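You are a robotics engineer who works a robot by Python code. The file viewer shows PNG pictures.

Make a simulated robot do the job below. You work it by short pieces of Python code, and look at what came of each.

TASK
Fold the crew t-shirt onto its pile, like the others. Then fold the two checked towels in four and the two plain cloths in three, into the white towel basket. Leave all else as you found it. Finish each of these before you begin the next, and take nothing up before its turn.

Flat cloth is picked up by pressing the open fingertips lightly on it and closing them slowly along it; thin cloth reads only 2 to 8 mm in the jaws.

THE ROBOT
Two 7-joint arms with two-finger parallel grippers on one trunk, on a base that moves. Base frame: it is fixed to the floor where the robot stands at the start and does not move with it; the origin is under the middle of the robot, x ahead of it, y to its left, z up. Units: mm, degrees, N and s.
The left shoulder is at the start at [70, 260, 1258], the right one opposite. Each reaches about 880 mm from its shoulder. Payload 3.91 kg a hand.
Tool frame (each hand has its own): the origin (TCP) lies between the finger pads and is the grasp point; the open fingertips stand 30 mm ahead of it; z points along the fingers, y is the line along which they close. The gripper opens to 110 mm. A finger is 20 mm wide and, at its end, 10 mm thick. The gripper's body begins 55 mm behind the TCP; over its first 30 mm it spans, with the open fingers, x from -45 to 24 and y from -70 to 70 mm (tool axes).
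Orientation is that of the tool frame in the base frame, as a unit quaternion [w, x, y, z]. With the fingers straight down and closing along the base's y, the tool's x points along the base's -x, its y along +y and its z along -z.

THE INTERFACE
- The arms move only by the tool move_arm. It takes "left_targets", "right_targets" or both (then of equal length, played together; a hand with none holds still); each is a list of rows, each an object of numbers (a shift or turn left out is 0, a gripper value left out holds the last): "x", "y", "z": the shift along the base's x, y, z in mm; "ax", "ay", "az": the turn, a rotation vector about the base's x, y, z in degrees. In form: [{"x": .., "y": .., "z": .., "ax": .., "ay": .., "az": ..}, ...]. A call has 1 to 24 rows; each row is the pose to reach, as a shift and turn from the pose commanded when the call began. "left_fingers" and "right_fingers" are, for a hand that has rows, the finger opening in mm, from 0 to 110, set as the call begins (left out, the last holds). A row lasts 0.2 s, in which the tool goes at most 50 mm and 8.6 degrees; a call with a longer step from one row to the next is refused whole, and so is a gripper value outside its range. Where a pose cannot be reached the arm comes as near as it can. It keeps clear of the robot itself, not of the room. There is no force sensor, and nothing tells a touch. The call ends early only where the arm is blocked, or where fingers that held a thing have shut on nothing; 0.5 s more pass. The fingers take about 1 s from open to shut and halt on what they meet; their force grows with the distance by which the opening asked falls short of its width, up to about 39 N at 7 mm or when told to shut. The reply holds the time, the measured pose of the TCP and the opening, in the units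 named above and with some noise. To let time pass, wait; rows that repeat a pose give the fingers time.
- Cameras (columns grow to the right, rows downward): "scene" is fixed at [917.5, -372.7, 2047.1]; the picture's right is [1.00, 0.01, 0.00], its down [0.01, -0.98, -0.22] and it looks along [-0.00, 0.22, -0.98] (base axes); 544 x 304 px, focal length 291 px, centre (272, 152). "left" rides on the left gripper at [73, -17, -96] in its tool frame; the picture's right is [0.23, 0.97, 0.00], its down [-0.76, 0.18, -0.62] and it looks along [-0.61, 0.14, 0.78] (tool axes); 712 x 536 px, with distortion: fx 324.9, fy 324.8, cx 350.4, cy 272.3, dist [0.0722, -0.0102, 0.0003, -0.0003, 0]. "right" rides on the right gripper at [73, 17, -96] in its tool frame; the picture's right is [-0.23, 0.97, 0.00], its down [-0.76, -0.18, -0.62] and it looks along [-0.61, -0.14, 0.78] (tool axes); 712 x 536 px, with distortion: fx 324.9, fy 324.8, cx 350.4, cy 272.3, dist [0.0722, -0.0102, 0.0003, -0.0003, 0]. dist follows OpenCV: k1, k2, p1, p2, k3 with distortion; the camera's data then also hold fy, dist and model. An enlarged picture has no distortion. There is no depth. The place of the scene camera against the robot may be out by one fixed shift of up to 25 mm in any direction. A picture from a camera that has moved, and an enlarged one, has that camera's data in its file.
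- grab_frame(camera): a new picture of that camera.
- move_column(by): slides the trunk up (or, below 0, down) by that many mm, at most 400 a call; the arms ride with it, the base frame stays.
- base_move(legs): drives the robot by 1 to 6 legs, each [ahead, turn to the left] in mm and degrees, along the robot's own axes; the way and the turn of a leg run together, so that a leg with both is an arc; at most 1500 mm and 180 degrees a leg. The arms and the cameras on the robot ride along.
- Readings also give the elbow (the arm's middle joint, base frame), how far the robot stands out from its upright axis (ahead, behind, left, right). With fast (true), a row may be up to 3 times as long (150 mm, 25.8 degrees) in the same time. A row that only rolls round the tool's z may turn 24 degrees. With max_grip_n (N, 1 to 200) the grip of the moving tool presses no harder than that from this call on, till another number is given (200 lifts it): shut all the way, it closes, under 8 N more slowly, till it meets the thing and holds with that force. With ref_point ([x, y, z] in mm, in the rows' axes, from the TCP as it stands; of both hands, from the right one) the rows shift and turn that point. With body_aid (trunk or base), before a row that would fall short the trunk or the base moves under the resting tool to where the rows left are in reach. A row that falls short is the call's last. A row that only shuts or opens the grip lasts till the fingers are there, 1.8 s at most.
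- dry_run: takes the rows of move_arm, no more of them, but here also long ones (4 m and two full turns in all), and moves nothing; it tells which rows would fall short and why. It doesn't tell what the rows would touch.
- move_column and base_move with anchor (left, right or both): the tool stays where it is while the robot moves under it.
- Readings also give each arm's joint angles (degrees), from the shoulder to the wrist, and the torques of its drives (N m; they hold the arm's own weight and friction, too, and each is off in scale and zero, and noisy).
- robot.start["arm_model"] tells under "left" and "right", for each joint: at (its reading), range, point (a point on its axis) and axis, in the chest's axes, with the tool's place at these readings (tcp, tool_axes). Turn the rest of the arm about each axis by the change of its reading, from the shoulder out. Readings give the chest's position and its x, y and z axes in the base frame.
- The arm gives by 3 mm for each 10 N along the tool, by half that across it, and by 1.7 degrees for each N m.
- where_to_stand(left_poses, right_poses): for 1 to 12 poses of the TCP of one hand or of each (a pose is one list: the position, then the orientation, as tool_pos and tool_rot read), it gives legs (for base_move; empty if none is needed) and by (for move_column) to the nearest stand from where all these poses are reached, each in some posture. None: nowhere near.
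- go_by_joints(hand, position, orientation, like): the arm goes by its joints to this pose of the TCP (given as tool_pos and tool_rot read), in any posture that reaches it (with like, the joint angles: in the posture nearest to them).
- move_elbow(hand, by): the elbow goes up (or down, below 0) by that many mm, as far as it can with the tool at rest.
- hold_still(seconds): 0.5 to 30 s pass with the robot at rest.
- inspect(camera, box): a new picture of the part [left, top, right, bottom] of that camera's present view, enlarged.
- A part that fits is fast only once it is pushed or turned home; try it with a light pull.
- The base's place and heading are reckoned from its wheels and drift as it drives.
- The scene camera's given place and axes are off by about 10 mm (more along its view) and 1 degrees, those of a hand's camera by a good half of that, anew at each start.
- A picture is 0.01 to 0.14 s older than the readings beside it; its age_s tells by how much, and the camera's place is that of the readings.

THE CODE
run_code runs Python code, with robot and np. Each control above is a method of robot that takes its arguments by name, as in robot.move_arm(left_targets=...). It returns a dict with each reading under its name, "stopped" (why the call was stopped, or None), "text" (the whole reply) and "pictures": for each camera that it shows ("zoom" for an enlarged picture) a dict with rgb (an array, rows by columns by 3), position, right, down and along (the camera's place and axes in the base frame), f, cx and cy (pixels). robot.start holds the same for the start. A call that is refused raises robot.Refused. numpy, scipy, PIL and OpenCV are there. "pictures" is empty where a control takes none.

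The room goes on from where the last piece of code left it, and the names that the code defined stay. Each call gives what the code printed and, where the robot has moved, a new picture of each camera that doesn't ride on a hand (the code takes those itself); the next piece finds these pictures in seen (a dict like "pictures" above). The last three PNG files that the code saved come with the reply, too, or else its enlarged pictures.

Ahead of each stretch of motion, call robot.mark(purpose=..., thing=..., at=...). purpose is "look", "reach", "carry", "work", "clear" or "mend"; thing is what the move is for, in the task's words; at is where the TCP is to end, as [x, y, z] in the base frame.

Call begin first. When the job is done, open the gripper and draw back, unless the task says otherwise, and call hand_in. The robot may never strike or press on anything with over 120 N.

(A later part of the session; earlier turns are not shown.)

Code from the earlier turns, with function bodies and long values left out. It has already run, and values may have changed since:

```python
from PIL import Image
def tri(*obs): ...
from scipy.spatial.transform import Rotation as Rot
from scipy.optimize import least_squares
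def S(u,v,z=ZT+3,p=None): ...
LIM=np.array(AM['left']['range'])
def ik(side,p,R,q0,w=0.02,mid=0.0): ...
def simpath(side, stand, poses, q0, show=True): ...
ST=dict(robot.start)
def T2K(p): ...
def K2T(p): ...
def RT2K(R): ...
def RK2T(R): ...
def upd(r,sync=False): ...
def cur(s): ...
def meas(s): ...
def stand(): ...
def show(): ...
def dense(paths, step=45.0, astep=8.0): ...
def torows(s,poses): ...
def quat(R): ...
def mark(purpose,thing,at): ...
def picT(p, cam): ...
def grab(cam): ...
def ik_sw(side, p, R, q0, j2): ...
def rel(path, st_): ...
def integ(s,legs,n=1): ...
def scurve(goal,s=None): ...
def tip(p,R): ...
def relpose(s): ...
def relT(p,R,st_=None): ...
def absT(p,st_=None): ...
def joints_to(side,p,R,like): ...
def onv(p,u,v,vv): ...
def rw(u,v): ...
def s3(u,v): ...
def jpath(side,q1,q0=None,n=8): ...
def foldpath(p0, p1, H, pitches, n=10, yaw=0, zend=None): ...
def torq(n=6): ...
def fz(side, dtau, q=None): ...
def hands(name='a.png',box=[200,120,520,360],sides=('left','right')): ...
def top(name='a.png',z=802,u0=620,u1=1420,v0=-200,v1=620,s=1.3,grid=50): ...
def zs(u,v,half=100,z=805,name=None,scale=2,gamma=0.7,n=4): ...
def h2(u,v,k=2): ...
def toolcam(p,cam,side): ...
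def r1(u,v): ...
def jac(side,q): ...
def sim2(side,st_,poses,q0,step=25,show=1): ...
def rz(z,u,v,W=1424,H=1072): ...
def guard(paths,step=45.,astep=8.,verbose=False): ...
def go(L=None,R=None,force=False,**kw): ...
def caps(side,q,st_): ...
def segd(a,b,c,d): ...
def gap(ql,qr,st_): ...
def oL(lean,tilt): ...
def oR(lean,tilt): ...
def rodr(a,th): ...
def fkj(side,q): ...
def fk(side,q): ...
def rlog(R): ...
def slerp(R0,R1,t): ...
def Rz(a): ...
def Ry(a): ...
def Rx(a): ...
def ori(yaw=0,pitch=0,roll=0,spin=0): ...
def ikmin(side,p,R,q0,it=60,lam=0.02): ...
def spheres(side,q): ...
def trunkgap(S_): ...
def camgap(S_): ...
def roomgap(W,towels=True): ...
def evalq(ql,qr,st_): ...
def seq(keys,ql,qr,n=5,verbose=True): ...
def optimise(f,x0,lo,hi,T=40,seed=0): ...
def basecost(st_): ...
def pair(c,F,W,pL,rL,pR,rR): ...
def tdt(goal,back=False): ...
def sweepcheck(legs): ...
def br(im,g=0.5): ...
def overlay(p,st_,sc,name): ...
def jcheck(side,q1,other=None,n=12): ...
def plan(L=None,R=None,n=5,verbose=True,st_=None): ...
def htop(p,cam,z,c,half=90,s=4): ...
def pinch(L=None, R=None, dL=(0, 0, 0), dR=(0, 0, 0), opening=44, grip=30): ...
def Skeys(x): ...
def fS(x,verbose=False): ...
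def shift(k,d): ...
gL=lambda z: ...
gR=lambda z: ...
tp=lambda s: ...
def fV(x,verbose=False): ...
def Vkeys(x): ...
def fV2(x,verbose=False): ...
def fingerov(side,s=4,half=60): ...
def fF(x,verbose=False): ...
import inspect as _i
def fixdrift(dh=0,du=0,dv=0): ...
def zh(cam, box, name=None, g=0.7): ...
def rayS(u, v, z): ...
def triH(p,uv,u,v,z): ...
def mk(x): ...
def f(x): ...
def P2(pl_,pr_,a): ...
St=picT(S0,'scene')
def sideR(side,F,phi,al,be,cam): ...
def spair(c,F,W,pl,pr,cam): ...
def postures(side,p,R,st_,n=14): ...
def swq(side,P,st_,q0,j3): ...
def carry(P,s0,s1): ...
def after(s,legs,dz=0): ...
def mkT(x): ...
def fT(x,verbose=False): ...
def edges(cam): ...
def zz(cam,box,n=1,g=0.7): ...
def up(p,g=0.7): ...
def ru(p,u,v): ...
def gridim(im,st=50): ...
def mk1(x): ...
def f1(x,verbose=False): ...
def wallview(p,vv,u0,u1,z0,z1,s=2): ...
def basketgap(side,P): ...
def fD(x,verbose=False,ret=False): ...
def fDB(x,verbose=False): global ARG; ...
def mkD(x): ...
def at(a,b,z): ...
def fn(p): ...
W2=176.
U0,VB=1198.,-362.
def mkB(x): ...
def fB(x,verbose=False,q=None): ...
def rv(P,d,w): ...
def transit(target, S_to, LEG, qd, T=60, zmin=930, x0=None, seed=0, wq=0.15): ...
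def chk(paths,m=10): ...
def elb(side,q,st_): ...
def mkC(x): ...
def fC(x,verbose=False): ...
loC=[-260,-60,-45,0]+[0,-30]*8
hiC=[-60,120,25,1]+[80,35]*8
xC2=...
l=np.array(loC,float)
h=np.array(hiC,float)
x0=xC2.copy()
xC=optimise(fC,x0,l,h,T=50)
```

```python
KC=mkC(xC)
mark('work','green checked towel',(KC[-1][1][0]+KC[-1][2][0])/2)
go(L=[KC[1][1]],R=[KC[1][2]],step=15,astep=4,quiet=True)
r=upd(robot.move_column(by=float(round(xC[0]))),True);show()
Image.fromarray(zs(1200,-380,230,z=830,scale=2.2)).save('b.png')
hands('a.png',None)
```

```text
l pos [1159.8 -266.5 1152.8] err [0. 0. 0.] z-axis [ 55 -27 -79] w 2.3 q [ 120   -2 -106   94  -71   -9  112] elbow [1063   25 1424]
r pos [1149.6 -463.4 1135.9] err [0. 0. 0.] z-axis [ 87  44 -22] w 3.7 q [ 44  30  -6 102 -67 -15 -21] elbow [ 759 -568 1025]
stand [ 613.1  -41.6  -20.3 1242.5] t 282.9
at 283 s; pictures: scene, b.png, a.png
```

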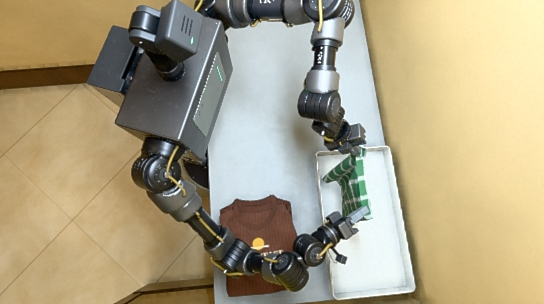

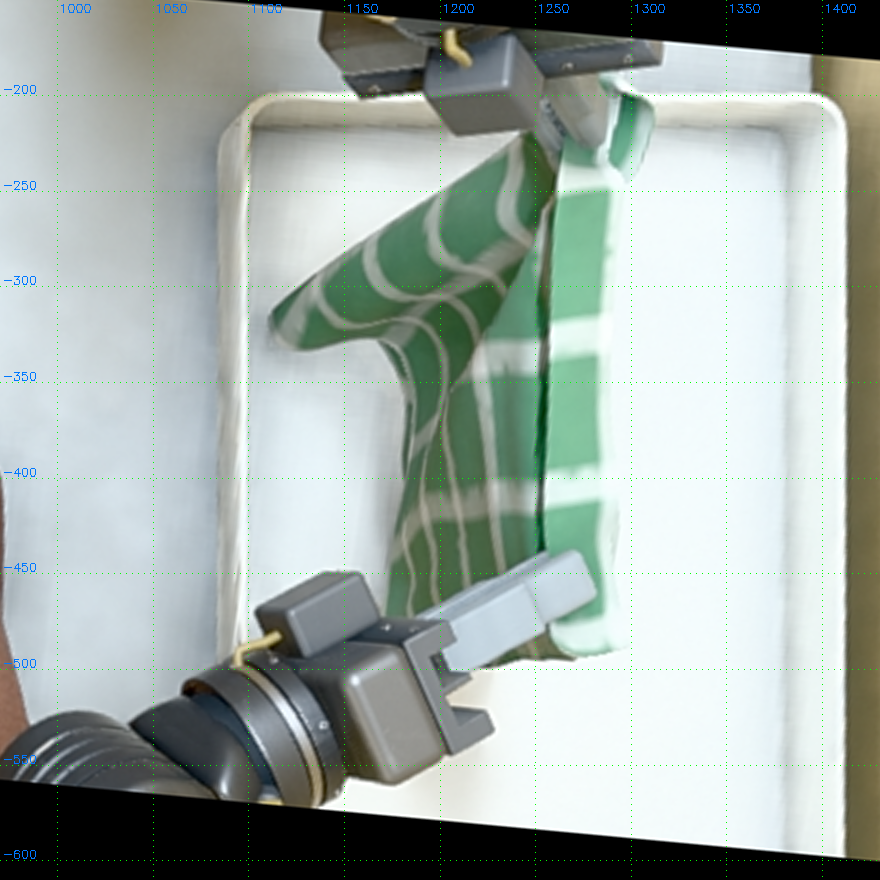

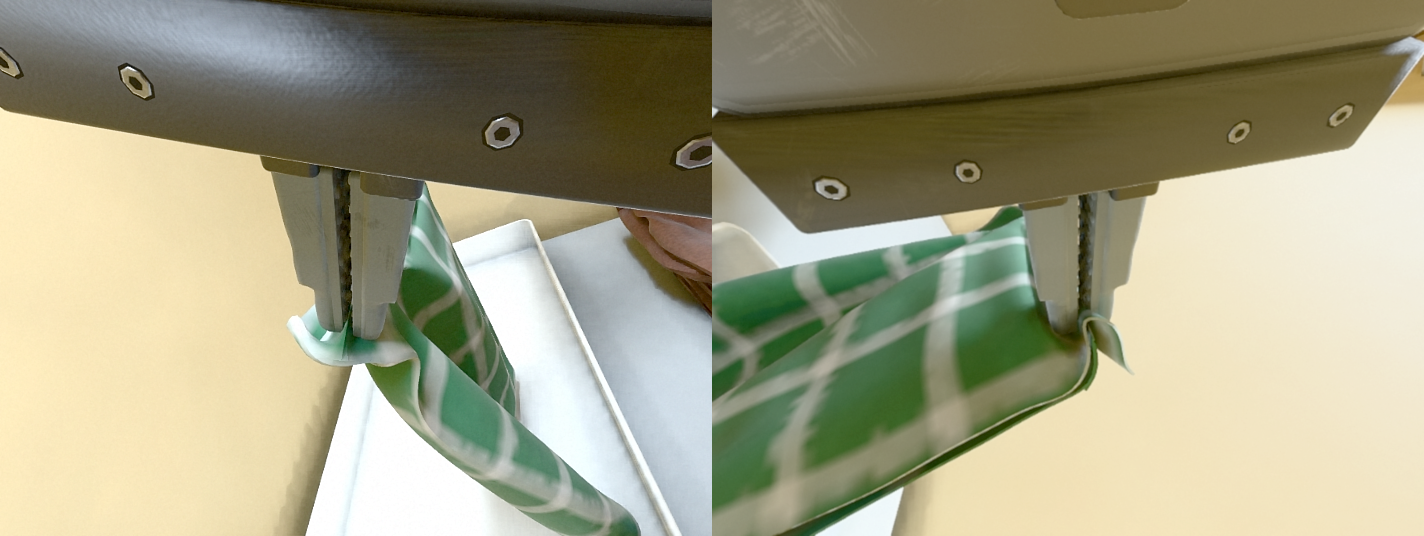

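```python
chk({'left':[KC[4][1]],'right':[KC[4][2]]},20)
go(L=[KC[4][1]],R=[KC[4][2]],step=18,astep=5)
Image.fromarray(zs(1240,-370,200,z=810,scale=2.2)).save('b.png')
hands('a.png',None)
```

```text
basket gap {'left': 60, 'right': 53}
l pos [1335.9 -267.   950.5] err [-0.1  0.7  0. ] z-axis [ 73 -21 -65] w 2.3 q [  92   -5 -124   58  -45  -28   81] elbow [1099   -4 1240]
r pos [1331.1 -454.5  941.4] err [ 0.3  0.1 -1.2] z-axis [ 91  16 -39] w 3.7 q [ 50  10 -25  52 -29 -19 -58] elbow [ 856 -465 1023]
stand [ 613.1  -41.6  -20.3 1242.5] t 286.8
at 287 s; pictures: scene, b.png, a.png
```

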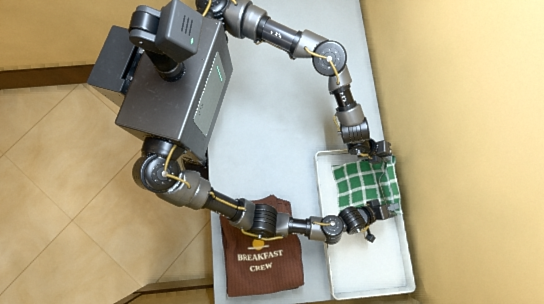

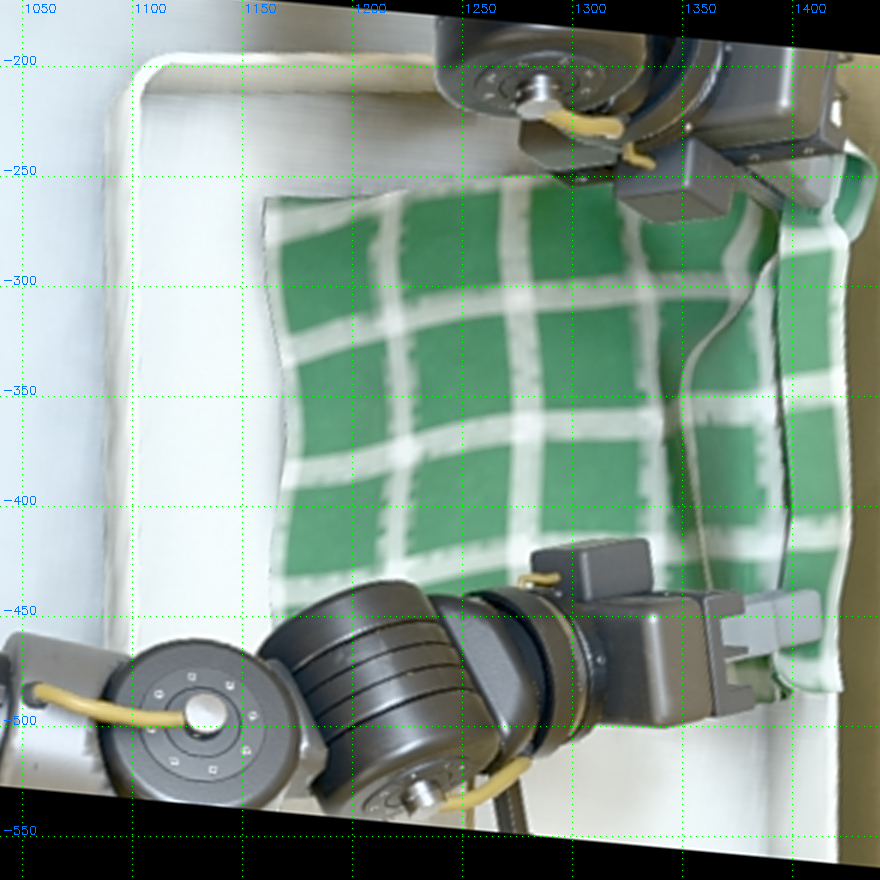

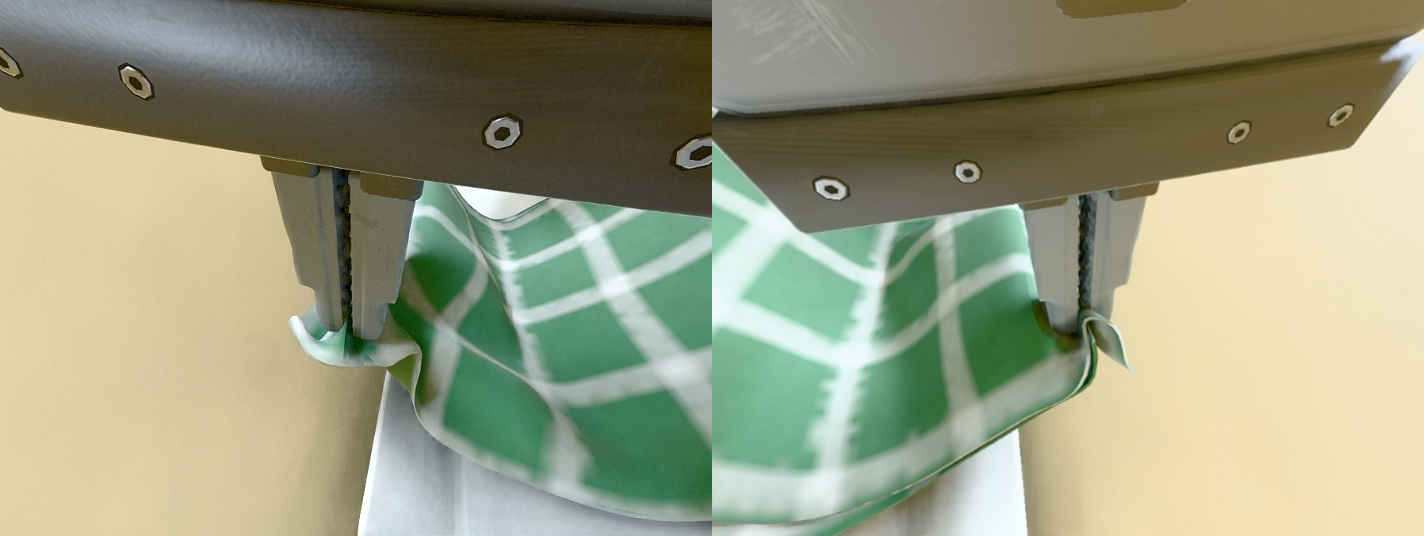

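```python
def mkE(x):
    s=stand();E=pair((1219,-377,826),0,W2,*x[4:8])
    O=tuple((P[0]-18*P[1][:,2]+[-8,0,0],P[1]) for P in E);O2=tuple((P[0]+[5,0,60],P[1]) for P in O)
    return [(s,cur('left'),cur('right')),(s,*pair((1285,-371,882),0,W2,*x[:4])),(s,*E),(s,*O),(s,*O2)]
def fE(x,verbose=False):
    K=mkE(x);c,out=seq(K,np.array(ST['left_joint angles']),np.array(ST['right_joint angles']),n=3,verbose=verbose)
    c+=0.1*(abs(x[5]-5)+abs(x[7]-15))+0.4*(abs(x[4]-45)+abs(x[6]-45))+0.03*np.abs(x[:4]-(x[4:8]+xC[12:16])/2).sum()
    for ql,qr in out: c+=sum(3*max(0,-6-q[1]) for q in (ql,qr))
    g=[[basketgap('left',k[1]),basketgap('right',k[2])] for k in K[1:]]
    c+=3*np.maximum(0,13-np.array(g)).sum()
    if verbose: print('basket gaps',np.round(g).tolist())
    return c
xE=optimise(fE,[40,-12,50,15,23,-12,30,20],[0,-30]*4,[70,35]*4,T=25);print(np.round(xE));fE(xE,True)
```

```text
evals 1657 cost 26.1
[ 40. -13.  70.  27.  31. -14.  33.  19.]
[ 613  -42  -20 1242] L [  92   -5 -124   59  -46  -28   82] R [ 50  10 -25  53 -29 -20 -58] {'gap': 136, 'trunk': 53, 'cam': 97, 'room': 43, 'lim': 17, 'j4': 52} err 0 jump 0
[ 613  -42  -20 1242] L [  89   -5 -121   66  -50  -29   88] R [ 47  18 -23  46 -47   5 -62] {'gap': 147, 'trunk': 52, 'cam': 101, 'room': 42, 'lim': 17, 'j4': 45} err 0 jump 9
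[ 613  -42  -20 1242] L [  84   -6 -119   69  -50  -28   92] R [ 52  19 -27  50 -66 -28 -34] {'gap': 153, 'trunk': 50, 'cam': 87, 'room': 58, 'lim': 17, 'j4': 49} err 0 jump 13
[ 613  -42  -20 1242] L [  86   -5 -117   75  -54  -30   96] R [ 50  21 -25  57 -71 -29 -29] {'gap': 157, 'trunk': 51, 'cam': 86, 'room': 80, 'lim': 13, 'j4': 52} err 0 jump 2
[ 613  -42  -20 1242] L [  92   -4 -113   79  -60  -27   99] R [ 55  21 -24  60 -79 -31 -21] {'gap': 163, 'trunk': 53, 'cam': 84, 'room': 88, 'lim': 5, 'j4': 58} err 0 jump 2
basket gaps [[37.0, 30.0], [13.0, 20.0], [15.0, 13.0], [62.0, 59.0]]
at 287 s; pictures: none, as the robot has not moved
```

```python
KE=mkE(xE);M=pair((1285,-371,882),0,W2,40,-13,52,20)
E1=pair((1232,-376,836),0,W2,*xE[4:8])
plan([M[0],E1[0]],[M[1],E1[1]]);chk({'left':[M[0],E1[0]],'right':[M[1],E1[1]]},12)
go(L=[M[0],E1[0]],R=[M[1],E1[1]],step=16,astep=5)
Image.fromarray(zs(1240,-370,200,z=812,scale=2.2)).save('b.png')
hands('a.png',None)
```

```text
[ 613  -42  -20 1242] L [  92   -5 -124   59  -46  -28   82] R [ 50  10 -25  53 -29 -20 -58] {'gap': 136, 'trunk': 53, 'cam': 97, 'room': 43, 'lim': 17, 'j4': 52} err 0 jump 0
[ 613  -42  -20 1242] L [  89   -5 -121   66  -50  -29   88] R [ 51  16 -22  51 -54 -20 -49] {'gap': 141, 'trunk': 52, 'cam': 95, 'room': 57, 'lim': 17, 'j4': 50} err 0 jump 5
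[ 613  -42  -20 1242] L [  86   -5 -119   68  -50  -26   90] R [ 54  16 -24  45 -67 -31 -38] {'gap': 153, 'trunk': 52, 'cam': 86, 'room': 79, 'lim': 17, 'j4': 45} err 0 jump 2
basket gap {'left': 23, 'right': 36}
l pos [1216.6 -280.3  860.3] err [-0.2  0.4 -0.5] z-axis [ 51 -25 -83] w 2.3 q [  85   -5 -118   68  -50  -26   90] elbow [1095   -6 1196]
r pos [1216.6 -473.8  859.2] err [ 0.  -0.2 -0.7] z-axis [ 52  32 -79] w 3.5 q [ 54  17 -25  45 -67 -29 -37] elbow [ 849 -508 1052]
stand [ 613.1  -41.6  -20.3 1241.9] t 289.9
at 290 s; pictures: scene, b.png, a.png
```

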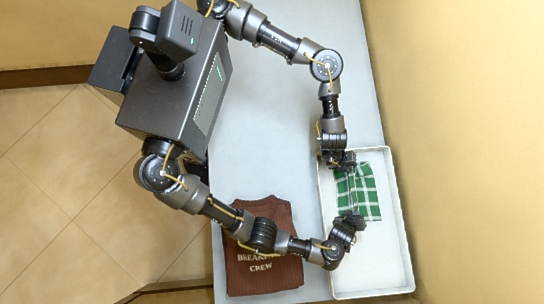

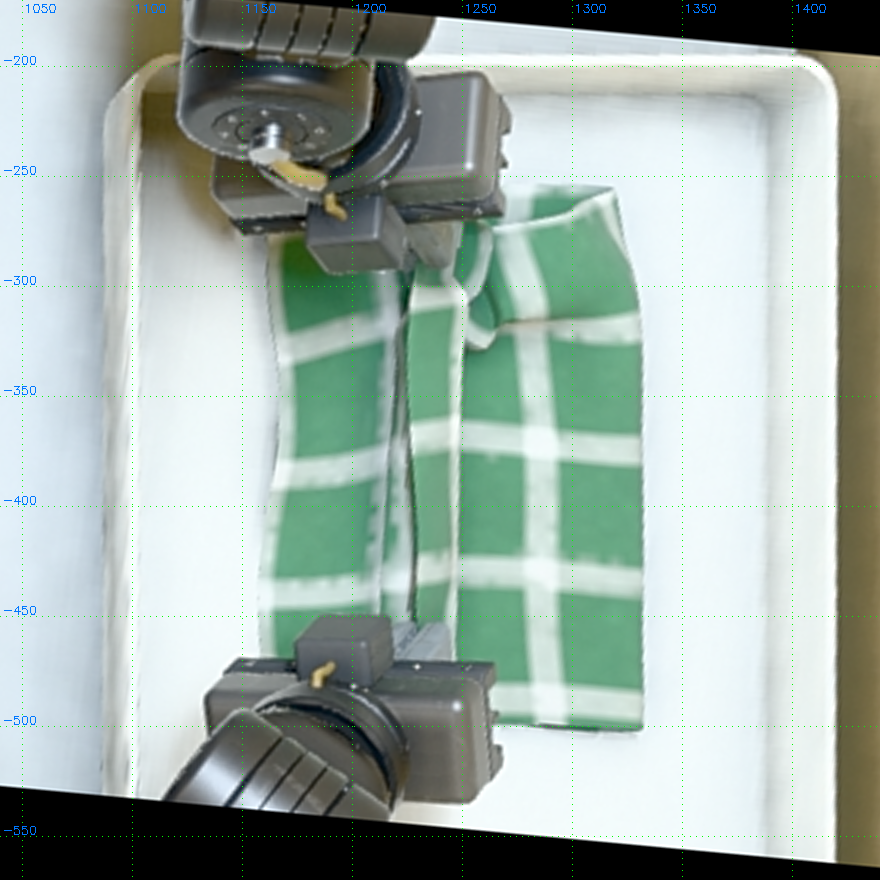

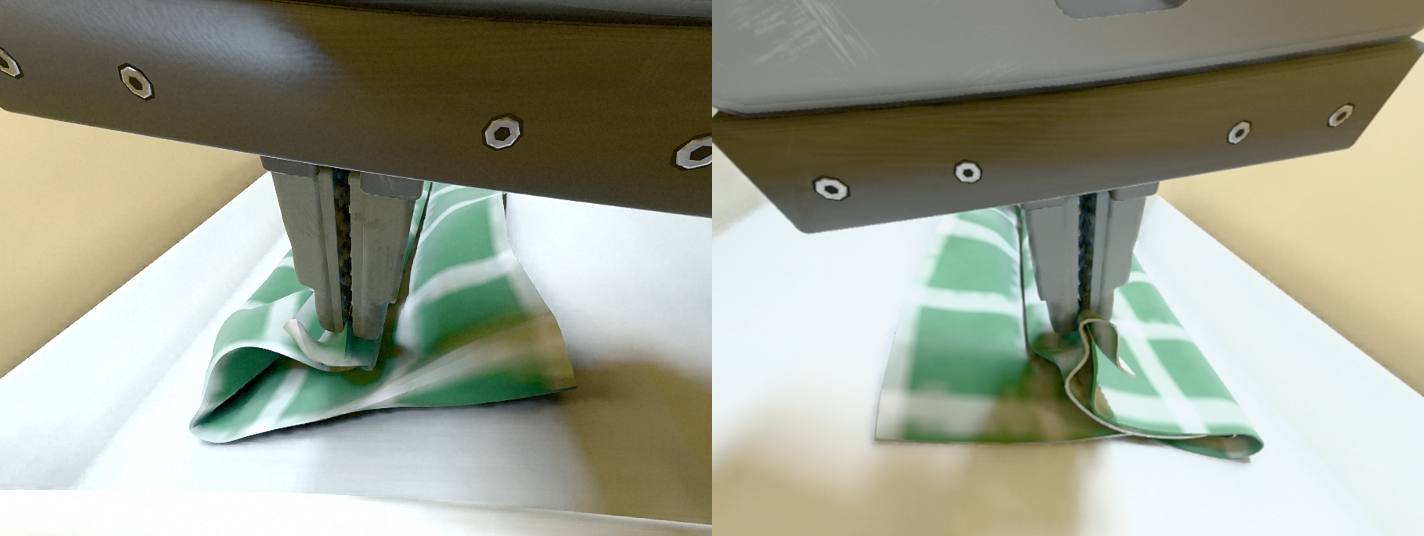

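```python
E=pair((1212,-371,826),0,W2,25,-14,30,19)
O=tuple((P[0]+[-10,0,16],P[1]) for P in E);O2=pair((1205,-371,885),0,W2,22,-16,32,15)
plan([E[0],O[0],O2[0]],[E[1],O[1],O2[1]]);chk({'left':[E[0],O[0],O2[0]],'right':[E[1],O[1],O2[1]]},10)
go(L=[E[0]],R=[E[1]],step=12,astep=4,quiet=True)
hands('c.png',[130,150,600,500])
mark('clear','green checked towel',(O2[0][0]+O2[1][0])/2)
go(L=[E[0],E[0],O[0],O2[0]],R=[E[1],E[1],O[1],O2[1]],step=18,lf=22,rf=22)
Image.fromarray(zs(1240,-370,200,z=815,scale=2.2)).save('b.png')
hands('a.png',None)
```

```text
[ 613  -42  -20 1242] L [  85   -5 -118   68  -50  -26   90] R [ 54  17 -25  46 -67 -30 -37] {'gap': 153, 'trunk': 52, 'cam': 86, 'room': 96, 'lim': 17, 'j4': 45} err 0 jump 0
[ 613  -42  -20 1242] L [  85   -4 -116   69  -51  -22   90] R [ 53  17 -25  49 -70 -31 -33] {'gap': 153, 'trunk': 53, 'cam': 84, 'room': 87, 'lim': 13, 'j4': 46} err 0 jump 0
[ 613  -42  -20 1242] L [  86   -3 -115   73  -54  -23   93] R [ 52  19 -23  54 -74 -33 -28] {'gap': 153, 'trunk': 55, 'cam': 83, 'room': 84, 'lim': 9, 'j4': 49} err 0 jump 1
[ 613  -42  -20 1242] L [  91    0 -111   76  -56  -18   93] R [ 52  19 -22  64 -78 -38 -19] {'gap': 153, 'trunk': 57, 'cam': 77, 'room': 84, 'lim': 5, 'j4': 56} err 0 jump 2
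basket gap {'left': 21, 'right': 18}
l pos [1195.  -274.2  911. ] err [ 0.8  0.6 -0.7] z-axis [ 36 -28 -89] w 22.3 q [  90   -1 -111   76  -55  -18   93] elbow [1112   19 1234]
r pos [1190.4 -467.6  908.2] err [ 0.8 -0.8 -1.4] z-axis [ 51  27 -82] w 22.3 q [ 53  21 -26  64 -77 -35 -18] elbow [ 831 -528 1050]
stand [ 613.1  -41.6  -20.3 1241.7] t 293.2
at 293 s; pictures: scene, c.png, b.png, a.png
```

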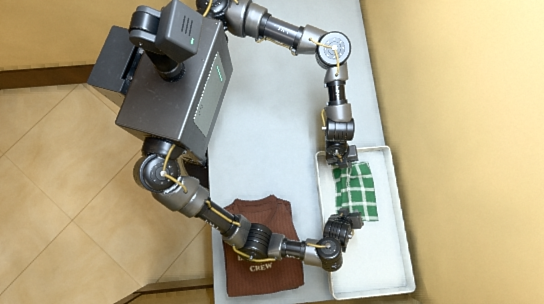

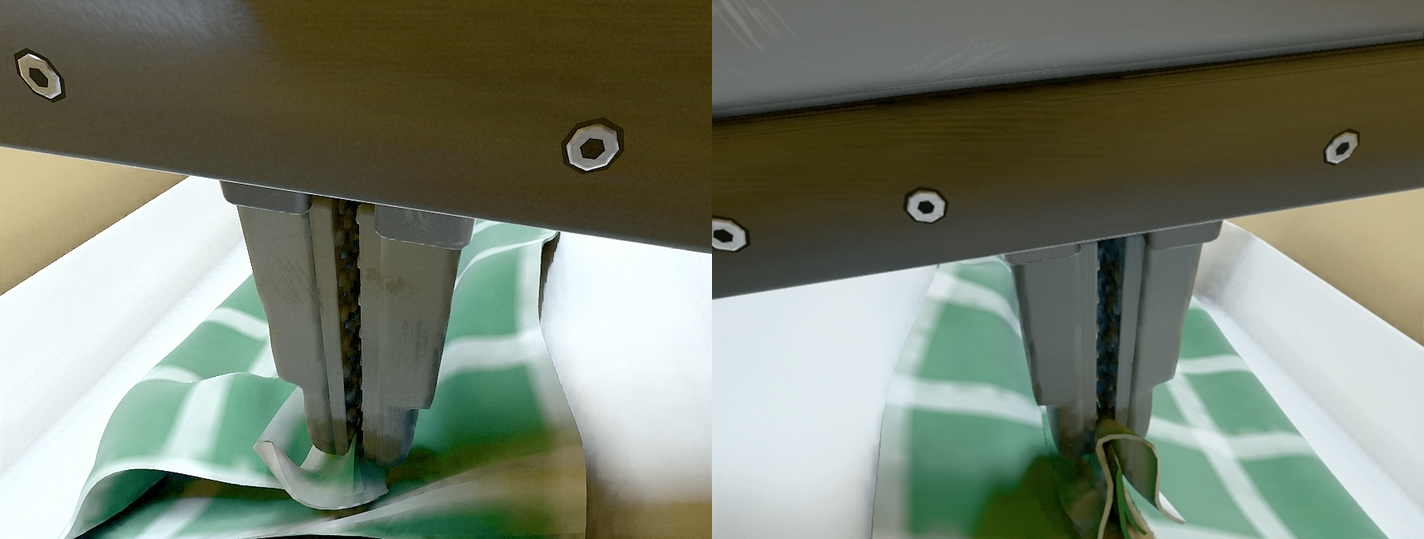

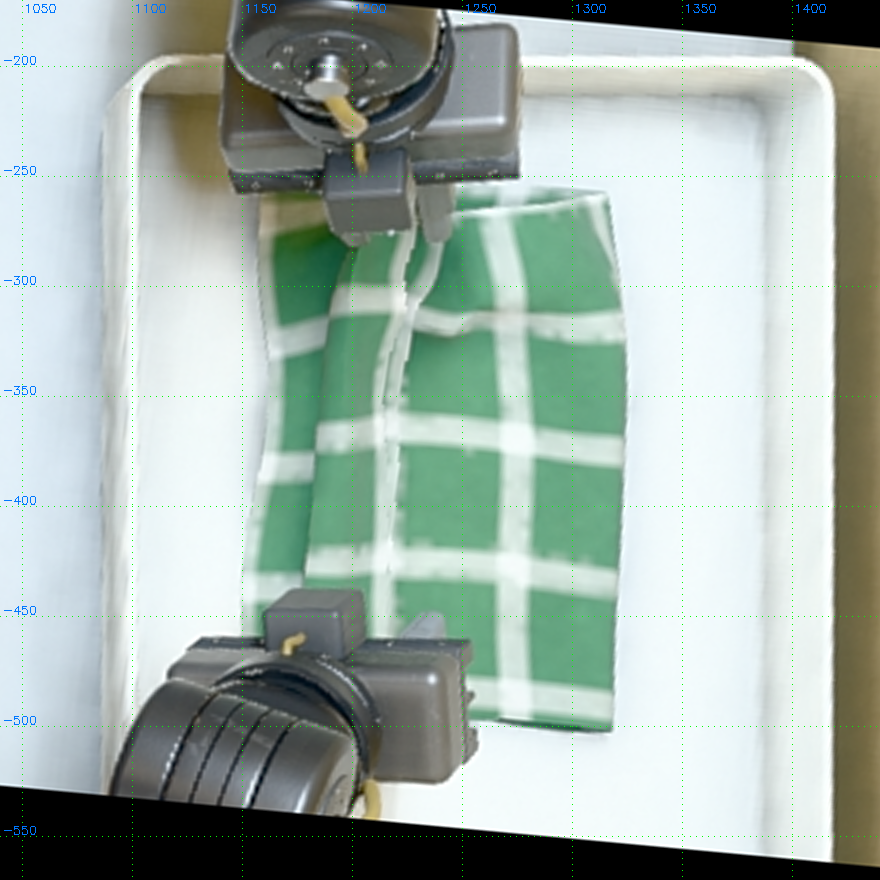

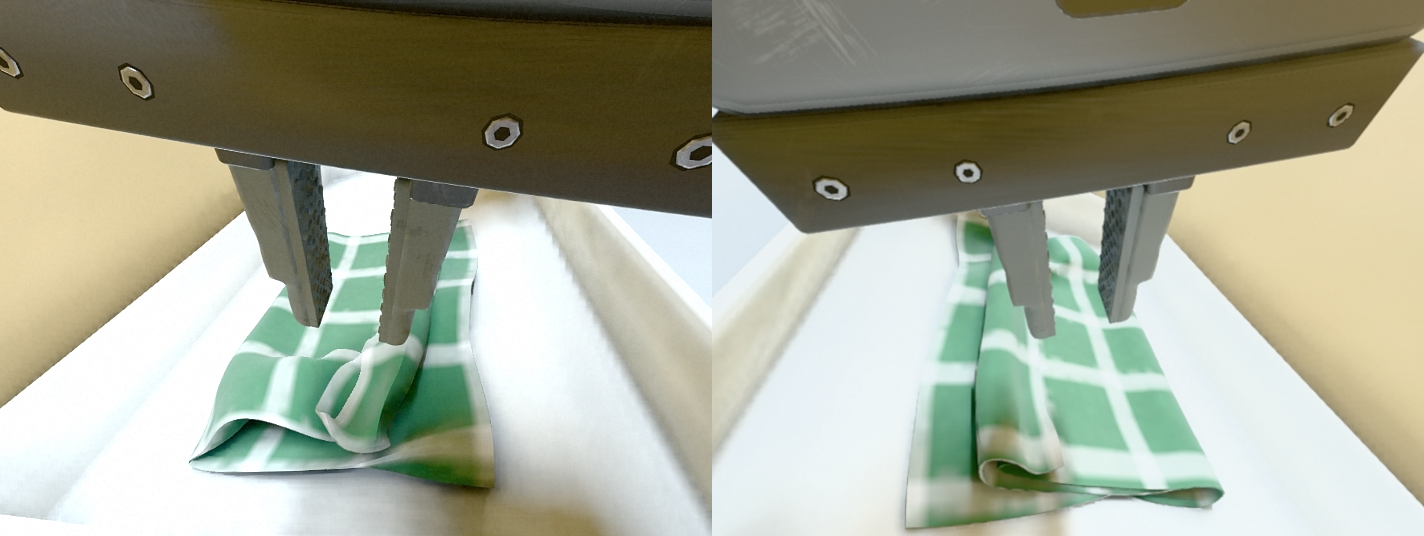

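```python
zl=zz('left',[170,300,520,520]);zr=zz('right',[170,330,530,535])
Image.fromarray(np.vstack([wallview(zl,-260,1130,1350,790,860,6),wallview(zr,-497,1130,1350,790,860,6)])).save('a.png')
Image.fromarray(np.hstack([gridim(up(zl)),gridim(up(zr))])).save('b.png')
fl=picT(grab('left'),'left');fr=picT(grab('right'),'right')
print(tri(ru(fr,193,527),ru(fl,472,220)),tri(ru(fl,494,487),(St,*rayS(1158,-257,815))),tri(ru(fr,512,492),(St,*rayS(1319,-502,815))))
```

```text
(array([1160.9, -505.4,  802.7]), [np.float64(1.2743249928775677), np.float64(1.2743249928776899)]) (array([1161.6, -256.8,  809.9]), [np.float64(2.4573172676462325), np.float64(2.4573172676465047)]) (array([1317.9, -503.7,  821.1]), [np.float64(2.1728089524425354), np.float64(2.1728089524424137)])
at 293 s; pictures: a.png, b.png
```

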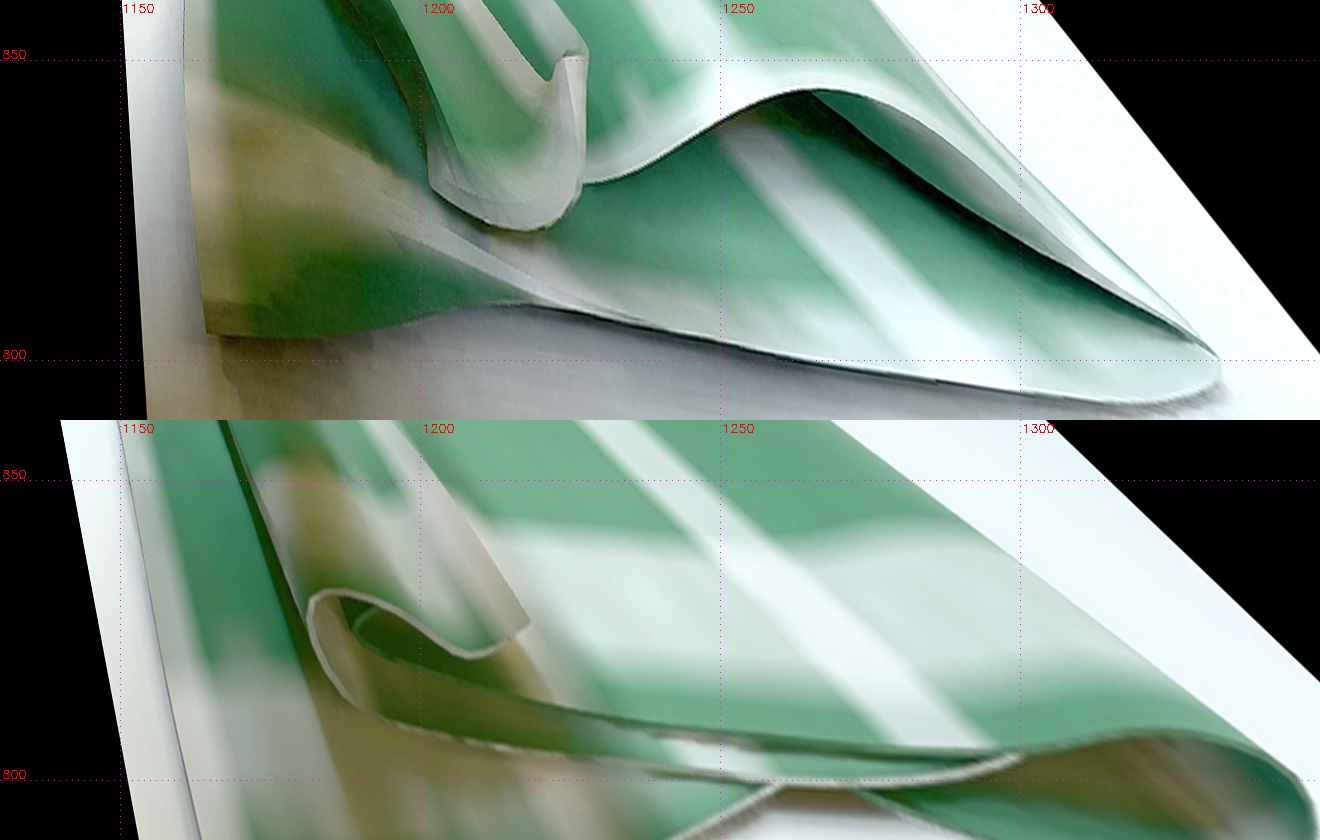

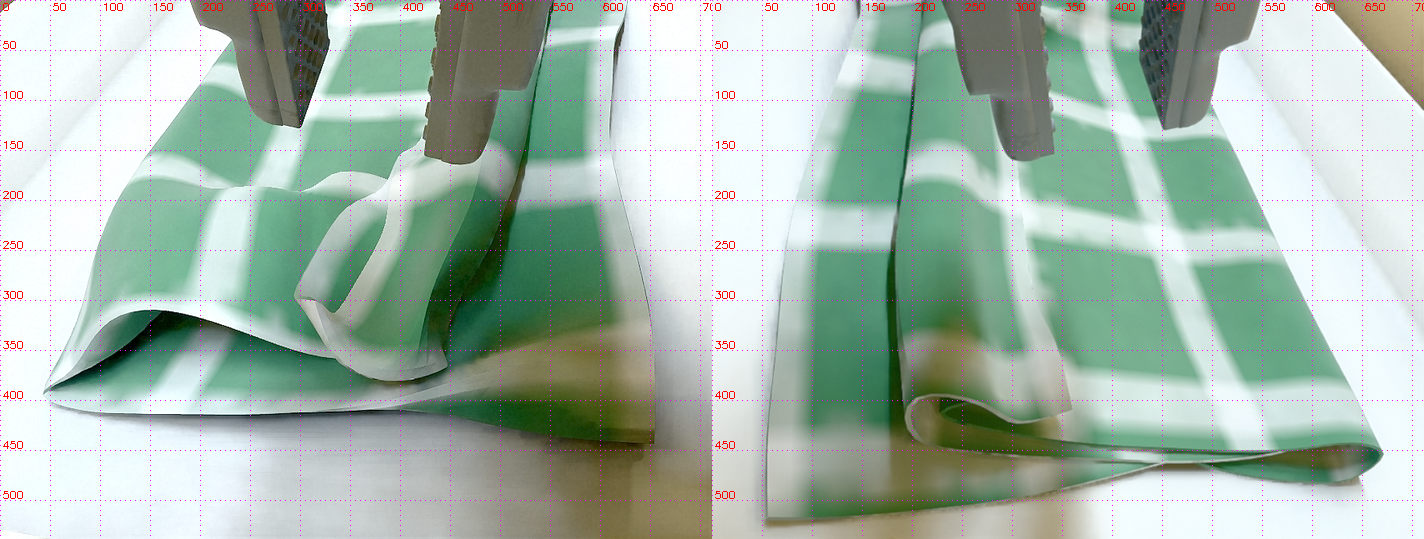

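```python
def lowtip(p,R,w=6):
    # fingertip pose whose lowest corner is at p[2]
    dz=min((R@[x,y,0])[2] for x in (-9,9) for y in (-w/2-9,w/2+9));return tip(np.array(p,float)-[0,0,dz],R)
def mkS(x):
    s=stand();K=[(s,cur('left'),cur('right'))]
    for (u,z),a in (((1262,850),x[:4]),((1256,817),x[:4]),((1210,816),(x[:4]+x[4:8])/2),((1165,816),x[4:8]),((1158,826),x[4:8]),((1175,900),x[8:12])):
        K.append((s,lowtip((u,-292,z+2),ori(0,a[0],a[1],-90)),lowtip((u-3,-455,z),ori(0,a[2],a[3],90))))
    return K
def fS(x,verbose=False):
    K=mkS(x);c,out=seq(K,np.array(ST['left_joint angles']),np.array(ST['right_joint angles']),n=3,verbose=verbose)
    c+=0.1*np.abs(x[[1,3,5,7]]).sum()+0.15*np.abs(x[[0,2,4,6]]).sum()+0.05*np.abs(x[8:]-x[4:8]).sum()
    for ql,qr in out: c+=sum(3*max(0,-6-q[1]) for q in (ql,qr))
    g=[[basketgap('left',k[1]),basketgap('right',k[2])] for k in K[1:]]
    c+=4*np.maximum(0,12-np.array(g)).sum()
    if verbose: print('basket gaps',np.round(g).tolist())
    return c
xS=optimise(fS,[20,-16,30,10,8,-14,10,0,15,-15,25,5],[-10,-30]*6,[50,30]*6,T=30);print(np.round(xS));fS(xS,True)
```

```text
evals 1563 cost 88.1
[ 10. -17.  18.  -8.  -0. -14.  28.  -0.  -1. -14.  41.   9.]
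[ 613  -42  -20 1242] L [  91    0 -111   76  -56  -18   93] R [ 53  21 -26  65 -77 -36 -17] {'gap': 153, 'trunk': 62, 'cam': 79, 'room': 93, 'lim': 6, 'j4': 64} err 0 jump 0
[ 613  -42  -20 1242] L [  86   -5 -113   45  -51    8   76] R [ 67   5 -43  35 -63 -54 -22] {'gap': 92, 'trunk': 52, 'cam': 60, 'room': 99, 'lim': 9, 'j4': 34} err 0 jump 14
[ 613  -42  -20 1242] L [  83   -6 -114   43  -48    7   75] R [ 64   6 -45  35 -59 -52 -25] {'gap': 92, 'trunk': 50, 'cam': 61, 'room': 101, 'lim': 17, 'j4': 34} err 0 jump 1
[ 613  -42  -20 1242] L [  83   -5 -112   50  -53    6   80] R [ 55  15 -40  60 -69 -53 -12] {'gap': 97, 'trunk': 50, 'cam': 61, 'room': 91, 'lim': 14, 'j4': 44} err 0 jump 9
[ 613  -42  -20 1242] L [  83   -5 -109   56  -56    6   84] R [ 46  22 -36  78 -73 -51  -6] {'gap': 106, 'trunk': 52, 'cam': 61, 'room': 57, 'lim': 11, 'j4': 52} err 0 jump 6
[ 613  -42  -20 1242] L [  84   -4 -108   59  -57    5   86] R [ 46  23 -35  80 -77 -51  -3] {'gap': 110, 'trunk': 52, 'cam': 63, 'room': 57, 'lim': 7, 'j4': 56} err 0 jump 1
[ 613  -42  -20 1242] L [  91   -3 -105   60  -63   10   87] R [ 45  27 -27  90 -73 -40  -7] {'gap': 115, 'trunk': 55, 'cam': 67, 'room': 60, 'lim': 8, 'j4': 59} err 0 jump 3
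basket gaps [[53.0, 91.0], [25.0, 75.0], [27.0, 24.0], [25.0, 4.0], [33.0, 3.0], [68.0, 56.0]]
at 293 s; pictures: none, as the robot has not moved
```

```python
def mkS(x):
    s=stand();K=[(s,cur('left'),cur('right'))]
    for (u,z),a in (((1258,850),x[:4]),((1254,817),x[:4]),((1210,816),(x[:4]+x[4:8])/2),((1165,816),x[4:8]),((1158,826),x[4:8]),((1172,900),x[8:12])):
        K.append((s,lowtip((u,-292,z+2),ori(0,a[0],a[1],x[12])),lowtip((u-3,-455,z),ori(0,a[2],a[3],x[13]))))
    return K
f0=fS
def fS2(x,verbose=False): return fS(x,verbose)+0.04*(abs(x[12]+90)+abs(x[13]-90))
xS=optimise(fS2,[15,-16,25,10,5,-14,20,5,5,-15,25,5,-80,40],[-10,-30]*6+[-90,0],[50,30]*6+[0,90],T=40);print(np.round(xS));fS(xS,True)
```

```text
Traceback (most recent call last):
  File "code170", line 8, in <module>
    xS=optimise(fS2,[15,-16,25,10,5,-14,20,5,5,-15,25,5,-80,40],[-10,-30]*6+[-90,0],[50,30]*6+[0,90],T=40);print(np.round(xS));fS(xS,True)
  File "code68", line 2, in optimise
    rng=np.random.default_rng(seed);x=np.array(x0,float);lo=np.array(lo,float);hi=np.array(hi,float);c=f(x);t0=time.time();n=0
                                                                                                       ~^^^
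  File "code170", line 7, in fS2
    def fS2(x,verbose=False): return fS(x,verbose)+0.04*(abs(x[12]+90)+abs(x[13]-90))
                                     ~~^^^^^^^^^^^
  File "code169", line 11, in fS
    c+=0.1*np.abs(x[[1,3,5,7]]).sum()+0.15*np.abs(x[[0,2,4,6]]).sum()+0.05*np.abs(x[8:]-x[4:8]).sum()
                                                                                  ~~~~~^~~~~~~
ValueError: operands could not be broadcast together with shapes (6,) (4,)
at 293 s; pictures: none, as the robot has not moved
```

```python
exec(_i.getsource(fS).replace('x[8:]','x[8:12]'))
xS=optimise(fS2,[15,-16,25,10,5,-14,20,5,5,-15,25,5,-80,40],[-10,-30]*6+[-90,0],[50,30]*6+[0,90],T=40);print(np.round(xS));fS(xS,True)
```

```text
evals 1722 cost 87.6
[  4. -22.  17.  -8.  -0. -13.  26.   0.   0. -13.  48. -29. -90.  90.]
[ 613  -42  -20 1242] L [  91    0 -111   76  -56  -18   93] R [ 53  21 -26  65 -77 -36 -17] {'gap': 153, 'trunk': 62, 'cam': 79, 'room': 93, 'lim': 6, 'j4': 64} err 0 jump 0
[ 613  -42  -20 1242] L [  85   -2 -111   45  -48   14   75] R [ 67   5 -43  35 -65 -54 -21] {'gap': 102, 'trunk': 57, 'cam': 60, 'room': 92, 'lim': 8, 'j4': 34} err 0 jump 14
[ 613  -42  -20 1242] L [  81   -4 -113   42  -46   14   73] R [ 65   5 -45  34 -60 -52 -24] {'gap': 102, 'trunk': 54, 'cam': 60, 'room': 93, 'lim': 19, 'j4': 33} err 0 jump 1
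[ 613  -42  -20 1242] L [  82   -4 -111   49  -51    9   79] R [ 56  14 -40  58 -70 -53 -12] {'gap': 103, 'trunk': 53, 'cam': 60, 'room': 96, 'lim': 13, 'j4': 43} err 0 jump 9
[ 613  -42  -20 1242] L [  83   -6 -110   55  -57    7   84] R [ 47  21 -35  75 -76 -51  -5] {'gap': 108, 'trunk': 50, 'cam': 61, 'room': 62, 'lim': 8, 'j4': 51} err 0 jump 6
[ 613  -42  -20 1242] L [  84   -5 -109   58  -58    6   86] R [ 48  22 -34  78 -79 -51  -2] {'gap': 108, 'trunk': 50, 'cam': 64, 'room': 62, 'lim': 4, 'j4': 55} err 0 jump 1
[ 613  -42  -20 1242] L [  91   -4 -106   60  -64   10   88] R [ 50  24 -56  99 -56 -86  10] {'gap': 50, 'trunk': 53, 'cam': 24, 'room': 50, 'lim': 7, 'j4': 59} err 0 jump 14
basket gaps [[52.0, 89.0], [23.0, 74.0], [26.0, 26.0], [25.0, 6.0], [33.0, 5.0], [65.0, 33.0]]
at 293 s; pictures: none, as the robot has not moved
```

```python
def mkS(x):
    s=stand();K=[(s,cur('left'),cur('right'))]
    for (u,z,ur,zr_),a in (((1256,850,1250,848),x[:4]),((1252,820,1246,816),x[:4]),((1210,818,1210,815),(x[:4]+x[4:8])/2),((1165,818,1177,816),x[4:8]),((1158,828,1170,832),x[4:8]),((1180,900,1190,900),x[8:12])):
        K.append((s,lowtip((u,-292,z),ori(0,a[0],a[1],-90)),lowtip((ur,-455,zr_),ori(0,a[2],a[3],90))))
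    return K
xS=optimise(fS,[10,-17,24,0,2,-14,26,0,5,-15,40,5],[-10,-30]*6,[50,30]*6,T=25);print(np.round(xS));fS(xS,True)
```

```text
evals 1295 cost 60.9
[  8. -18.  18.  -3.   0. -14.  33.   0.   0. -14.  37.  -0.]
[ 613  -42  -20 1242] L [  91    0 -111   76  -56  -18   93] R [ 53  21 -26  65 -77 -36 -17] {'gap': 153, 'trunk': 62, 'cam': 79, 'room': 93, 'lim': 6, 'j4': 64} err 0 jump 0
[ 613  -42  -20 1242] L [  86   -5 -113   45  -51   10   76] R [ 67   7 -40  34 -67 -50 -23] {'gap': 109, 'trunk': 53, 'cam': 65, 'room': 101, 'lim': 8, 'j4': 33} err 0 jump 14
[ 613  -42  -20 1242] L [  83   -6 -114   43  -49    9   75] R [ 65   7 -42  33 -62 -48 -26] {'gap': 108, 'trunk': 50, 'cam': 66, 'room': 102, 'lim': 17, 'j4': 32} err 0 jump 1
[ 613  -42  -20 1242] L [  83   -5 -112   49  -53    7   79] R [ 53  17 -40  62 -66 -50 -14] {'gap': 109, 'trunk': 51, 'cam': 64, 'room': 85, 'lim': 17, 'j4': 44} err 0 jump 11
[ 613  -42  -20 1242] L [  83   -5 -109   56  -56    6   84] R [ 44  24 -38  80 -62 -49 -12] {'gap': 109, 'trunk': 52, 'cam': 64, 'room': 49, 'lim': 18, 'j4': 51} err 0 jump 6
[ 613  -42  -20 1242] L [  84   -4 -108   59  -57    4   86] R [ 44  25 -36  83 -67 -50  -8] {'gap': 109, 'trunk': 52, 'cam': 64, 'room': 51, 'lim': 17, 'j4': 57} err 0 jump 1
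[ 613  -42  -20 1242] L [  91   -3 -106   59  -62   10   86] R [ 50  24 -33  87 -75 -51  -1] {'gap': 109, 'trunk': 54, 'cam': 64, 'room': 61, 'lim': 9, 'j4': 59} err 0 jump 2
basket gaps [[52.0, 84.0], [26.0, 69.0], [27.0, 22.0], [25.0, 3.0], [32.0, 10.0], [72.0, 63.0]]
at 293 s; pictures: none, as the robot has not moved
```

```python
s=stand();qR0=np.array(ST['right_joint angles'])
for P,nm in ((cur('right'),'now'),(lowtip((1246,-455,816),ori(0,15,0,90)),'start'),(lowtip((1168,-455,816),ori(0,6,0,90)),'end')):
    for j3 in (-25,-50,-75,-100):
        q=np.array(qR0)
        def r(q):
            pp,RRr,_=fk('right',q);p,R=relT(*P,s)
            return np.concatenate([pp-p,5*np.degrees(Rot.from_matrix(RRr@R.T).as_rotvec()),[0.3*(q[2]-j3)]])
        o=least_squares(r,q,bounds=(LIM[:,0]+1,LIM[:,1]-1));print(nm,np.round(o.x).astype(int),round(np.linalg.norm(o.fun[:6]),1),np.round(elb('right',o.x,s)),round(basketgap('right',P)))
```

```text
now [ 53  20 -25  65 -77 -36 -18] 0.0 [ 831. -527. 1047.] 47
now [ 60  28 -50  69 -67 -20  -6] 0.0 [ 824. -565. 1089.] 47
now [ 71  33 -75  72 -54  -8   5] 0.0 [ 825. -588. 1139.] 47
now [  82   33 -100   75  -40    0   17] 0.0 [ 835. -594. 1192.] 47
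start [ 63   4 -25  27 -57 -58 -42] 0.0 [ 913. -442. 1096.] 73
start [ 71   3 -50  17 -62 -36 -28] 0.0 [ 932. -432. 1139.] 73
start [ 76  -1 -75   8 -63 -13 -18] 0.5 [ 947. -401. 1159.] 73
start [  78    1 -100   21  -61    5    3] 0.0 [ 943. -417. 1161.] 73
end [ 59   6 -18  36 -83 -70 -21] 3.8 [ 896. -455. 1073.] 22
end [ 67  11 -54  39 -83 -37  -4] 0.7 [ 903. -478. 1114.] 22
end [ 73  13 -75  43 -79 -20   5] 0.0 [ 907. -487. 1138.] 22
end [  80   13 -100   50  -69   -1   17] 0.0 [ 914. -492. 1174.] 22
at 293 s; pictures: none, as the robot has not moved
```

```python
def mkS(x):
    s=stand();K=[(s,cur('left'),cur('right'))]
    for (u,z,ur,zr_),a in (((1256,850,1250,848),x[:4]),((1252,820,1246,816),x[:4]),((1205,818,1203,815),(x[:4]+x[4:8])/2),((1168,818,1186,829),x[4:8]),((1156,828,1172,846),x[4:8]),((1180,905,1190,905),x[8:12])):
        K.append((s,lowtip((u,-292,z),ori(0,a[0],a[1],-90)),lowtip((ur,-448,zr_),ori(0,a[2],a[3],90))))
    return K
xS=optimise(fS,[10,-17,20,0,2,-14,26,0,5,-15,37,0],[-10,-30]*6,[50,30]*6,T=20);print(np.round(xS));fS(xS,True)
KS=mkS(xS)
chk({'left':[k[1] for k in KS[1:]],'right':[k[2] for k in KS[1:]]},10)
mark('work','green checked towel',[1165,-370,850])
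go(L=[k[1] for k in KS[1:]],R=[k[2] for k in KS[1:]],step=20,astep=6,lf=8,rf=8)
Image.fromarray(zs(1240,-370,200,z=815,scale=2.2)).save('b.png')
hands('a.png',None)
```

```text
evals 1041 cost 47.0
[ 20. -14.  17.  -5.  -0. -13.  25.   0.   0. -13.  50.   1.]
[ 613  -42  -20 1242] L [  91    0 -111   76  -56  -18   93] R [ 53  21 -26  65 -77 -36 -17] {'gap': 153, 'trunk': 62, 'cam': 79, 'room': 93, 'lim': 6, 'j4': 64} err 0 jump 0
[ 613  -42  -20 1242] L [  87   -5 -114   56  -52   -7   82] R [ 67   6 -41  34 -67 -52 -21] {'gap': 82, 'trunk': 52, 'cam': 62, 'room': 111, 'lim': 8, 'j4': 34} err 0 jump 14
[ 613  -42  -20 1242] L [  84   -6 -116   53  -49   -8   81] R [ 65   6 -43  34 -62 -50 -24] {'gap': 82, 'trunk': 50, 'cam': 63, 'room': 126, 'lim': 17, 'j4': 33} err 0 jump 1
[ 613  -42  -20 1242] L [  84   -5 -112   56  -54   -2   83] R [ 55  14 -39  58 -72 -52 -11] {'gap': 85, 'trunk': 50, 'cam': 62, 'room': 95, 'lim': 11, 'j4': 43} err 0 jump 9
[ 613  -42  -20 1242] L [  83   -6 -110   54  -57    7   84] R [ 52  18 -36  69 -76 -51  -7] {'gap': 98, 'trunk': 50, 'cam': 62, 'room': 79, 'lim': 8, 'j4': 53} err 0 jump 3
[ 613  -42  -20 1242] L [  84   -5 -108   58  -58    5   86] R [ 52  19 -34  74 -83 -52   0] {'gap': 103, 'trunk': 50, 'cam': 63, 'room': 79, 'lim': 1, 'j4': 55} err 0 jump 2
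[ 613  -42  -20 1242] L [  91   -4 -106   59  -63   10   86] R [ 39  27 -30  97 -53 -50 -17] {'gap': 103, 'trunk': 53, 'cam': 63, 'room': 35, 'lim': 7, 'j4': 58} err 0 jump 12
basket gaps [[46.0, 84.0], [24.0, 70.0], [28.0, 23.0], [27.0, 12.0], [32.0, 28.0], [74.0, 48.0]]
basket gap {'left': 24, 'right': 12}
l pos [1180.6 -284.1  935.2] err [ 0.7  0.9 -1.1] z-axis [  0 -24 -97] w 8.5 q [  91   -4 -105   58  -63   10   86] elbow [1102   -1 1240]
r pos [1167.5 -449.5  932.7] err [ 0.5 -0.8 -0.9] z-axis [ 76   2 -65] w 8.7 q [ 45  33 -42  97 -49 -45 -10] elbow [ 757 -569 1023]
stand [ 613.1  -41.6  -20.3 1241.6] t 297.6
at 298 s; pictures: scene, b.png, a.png
```

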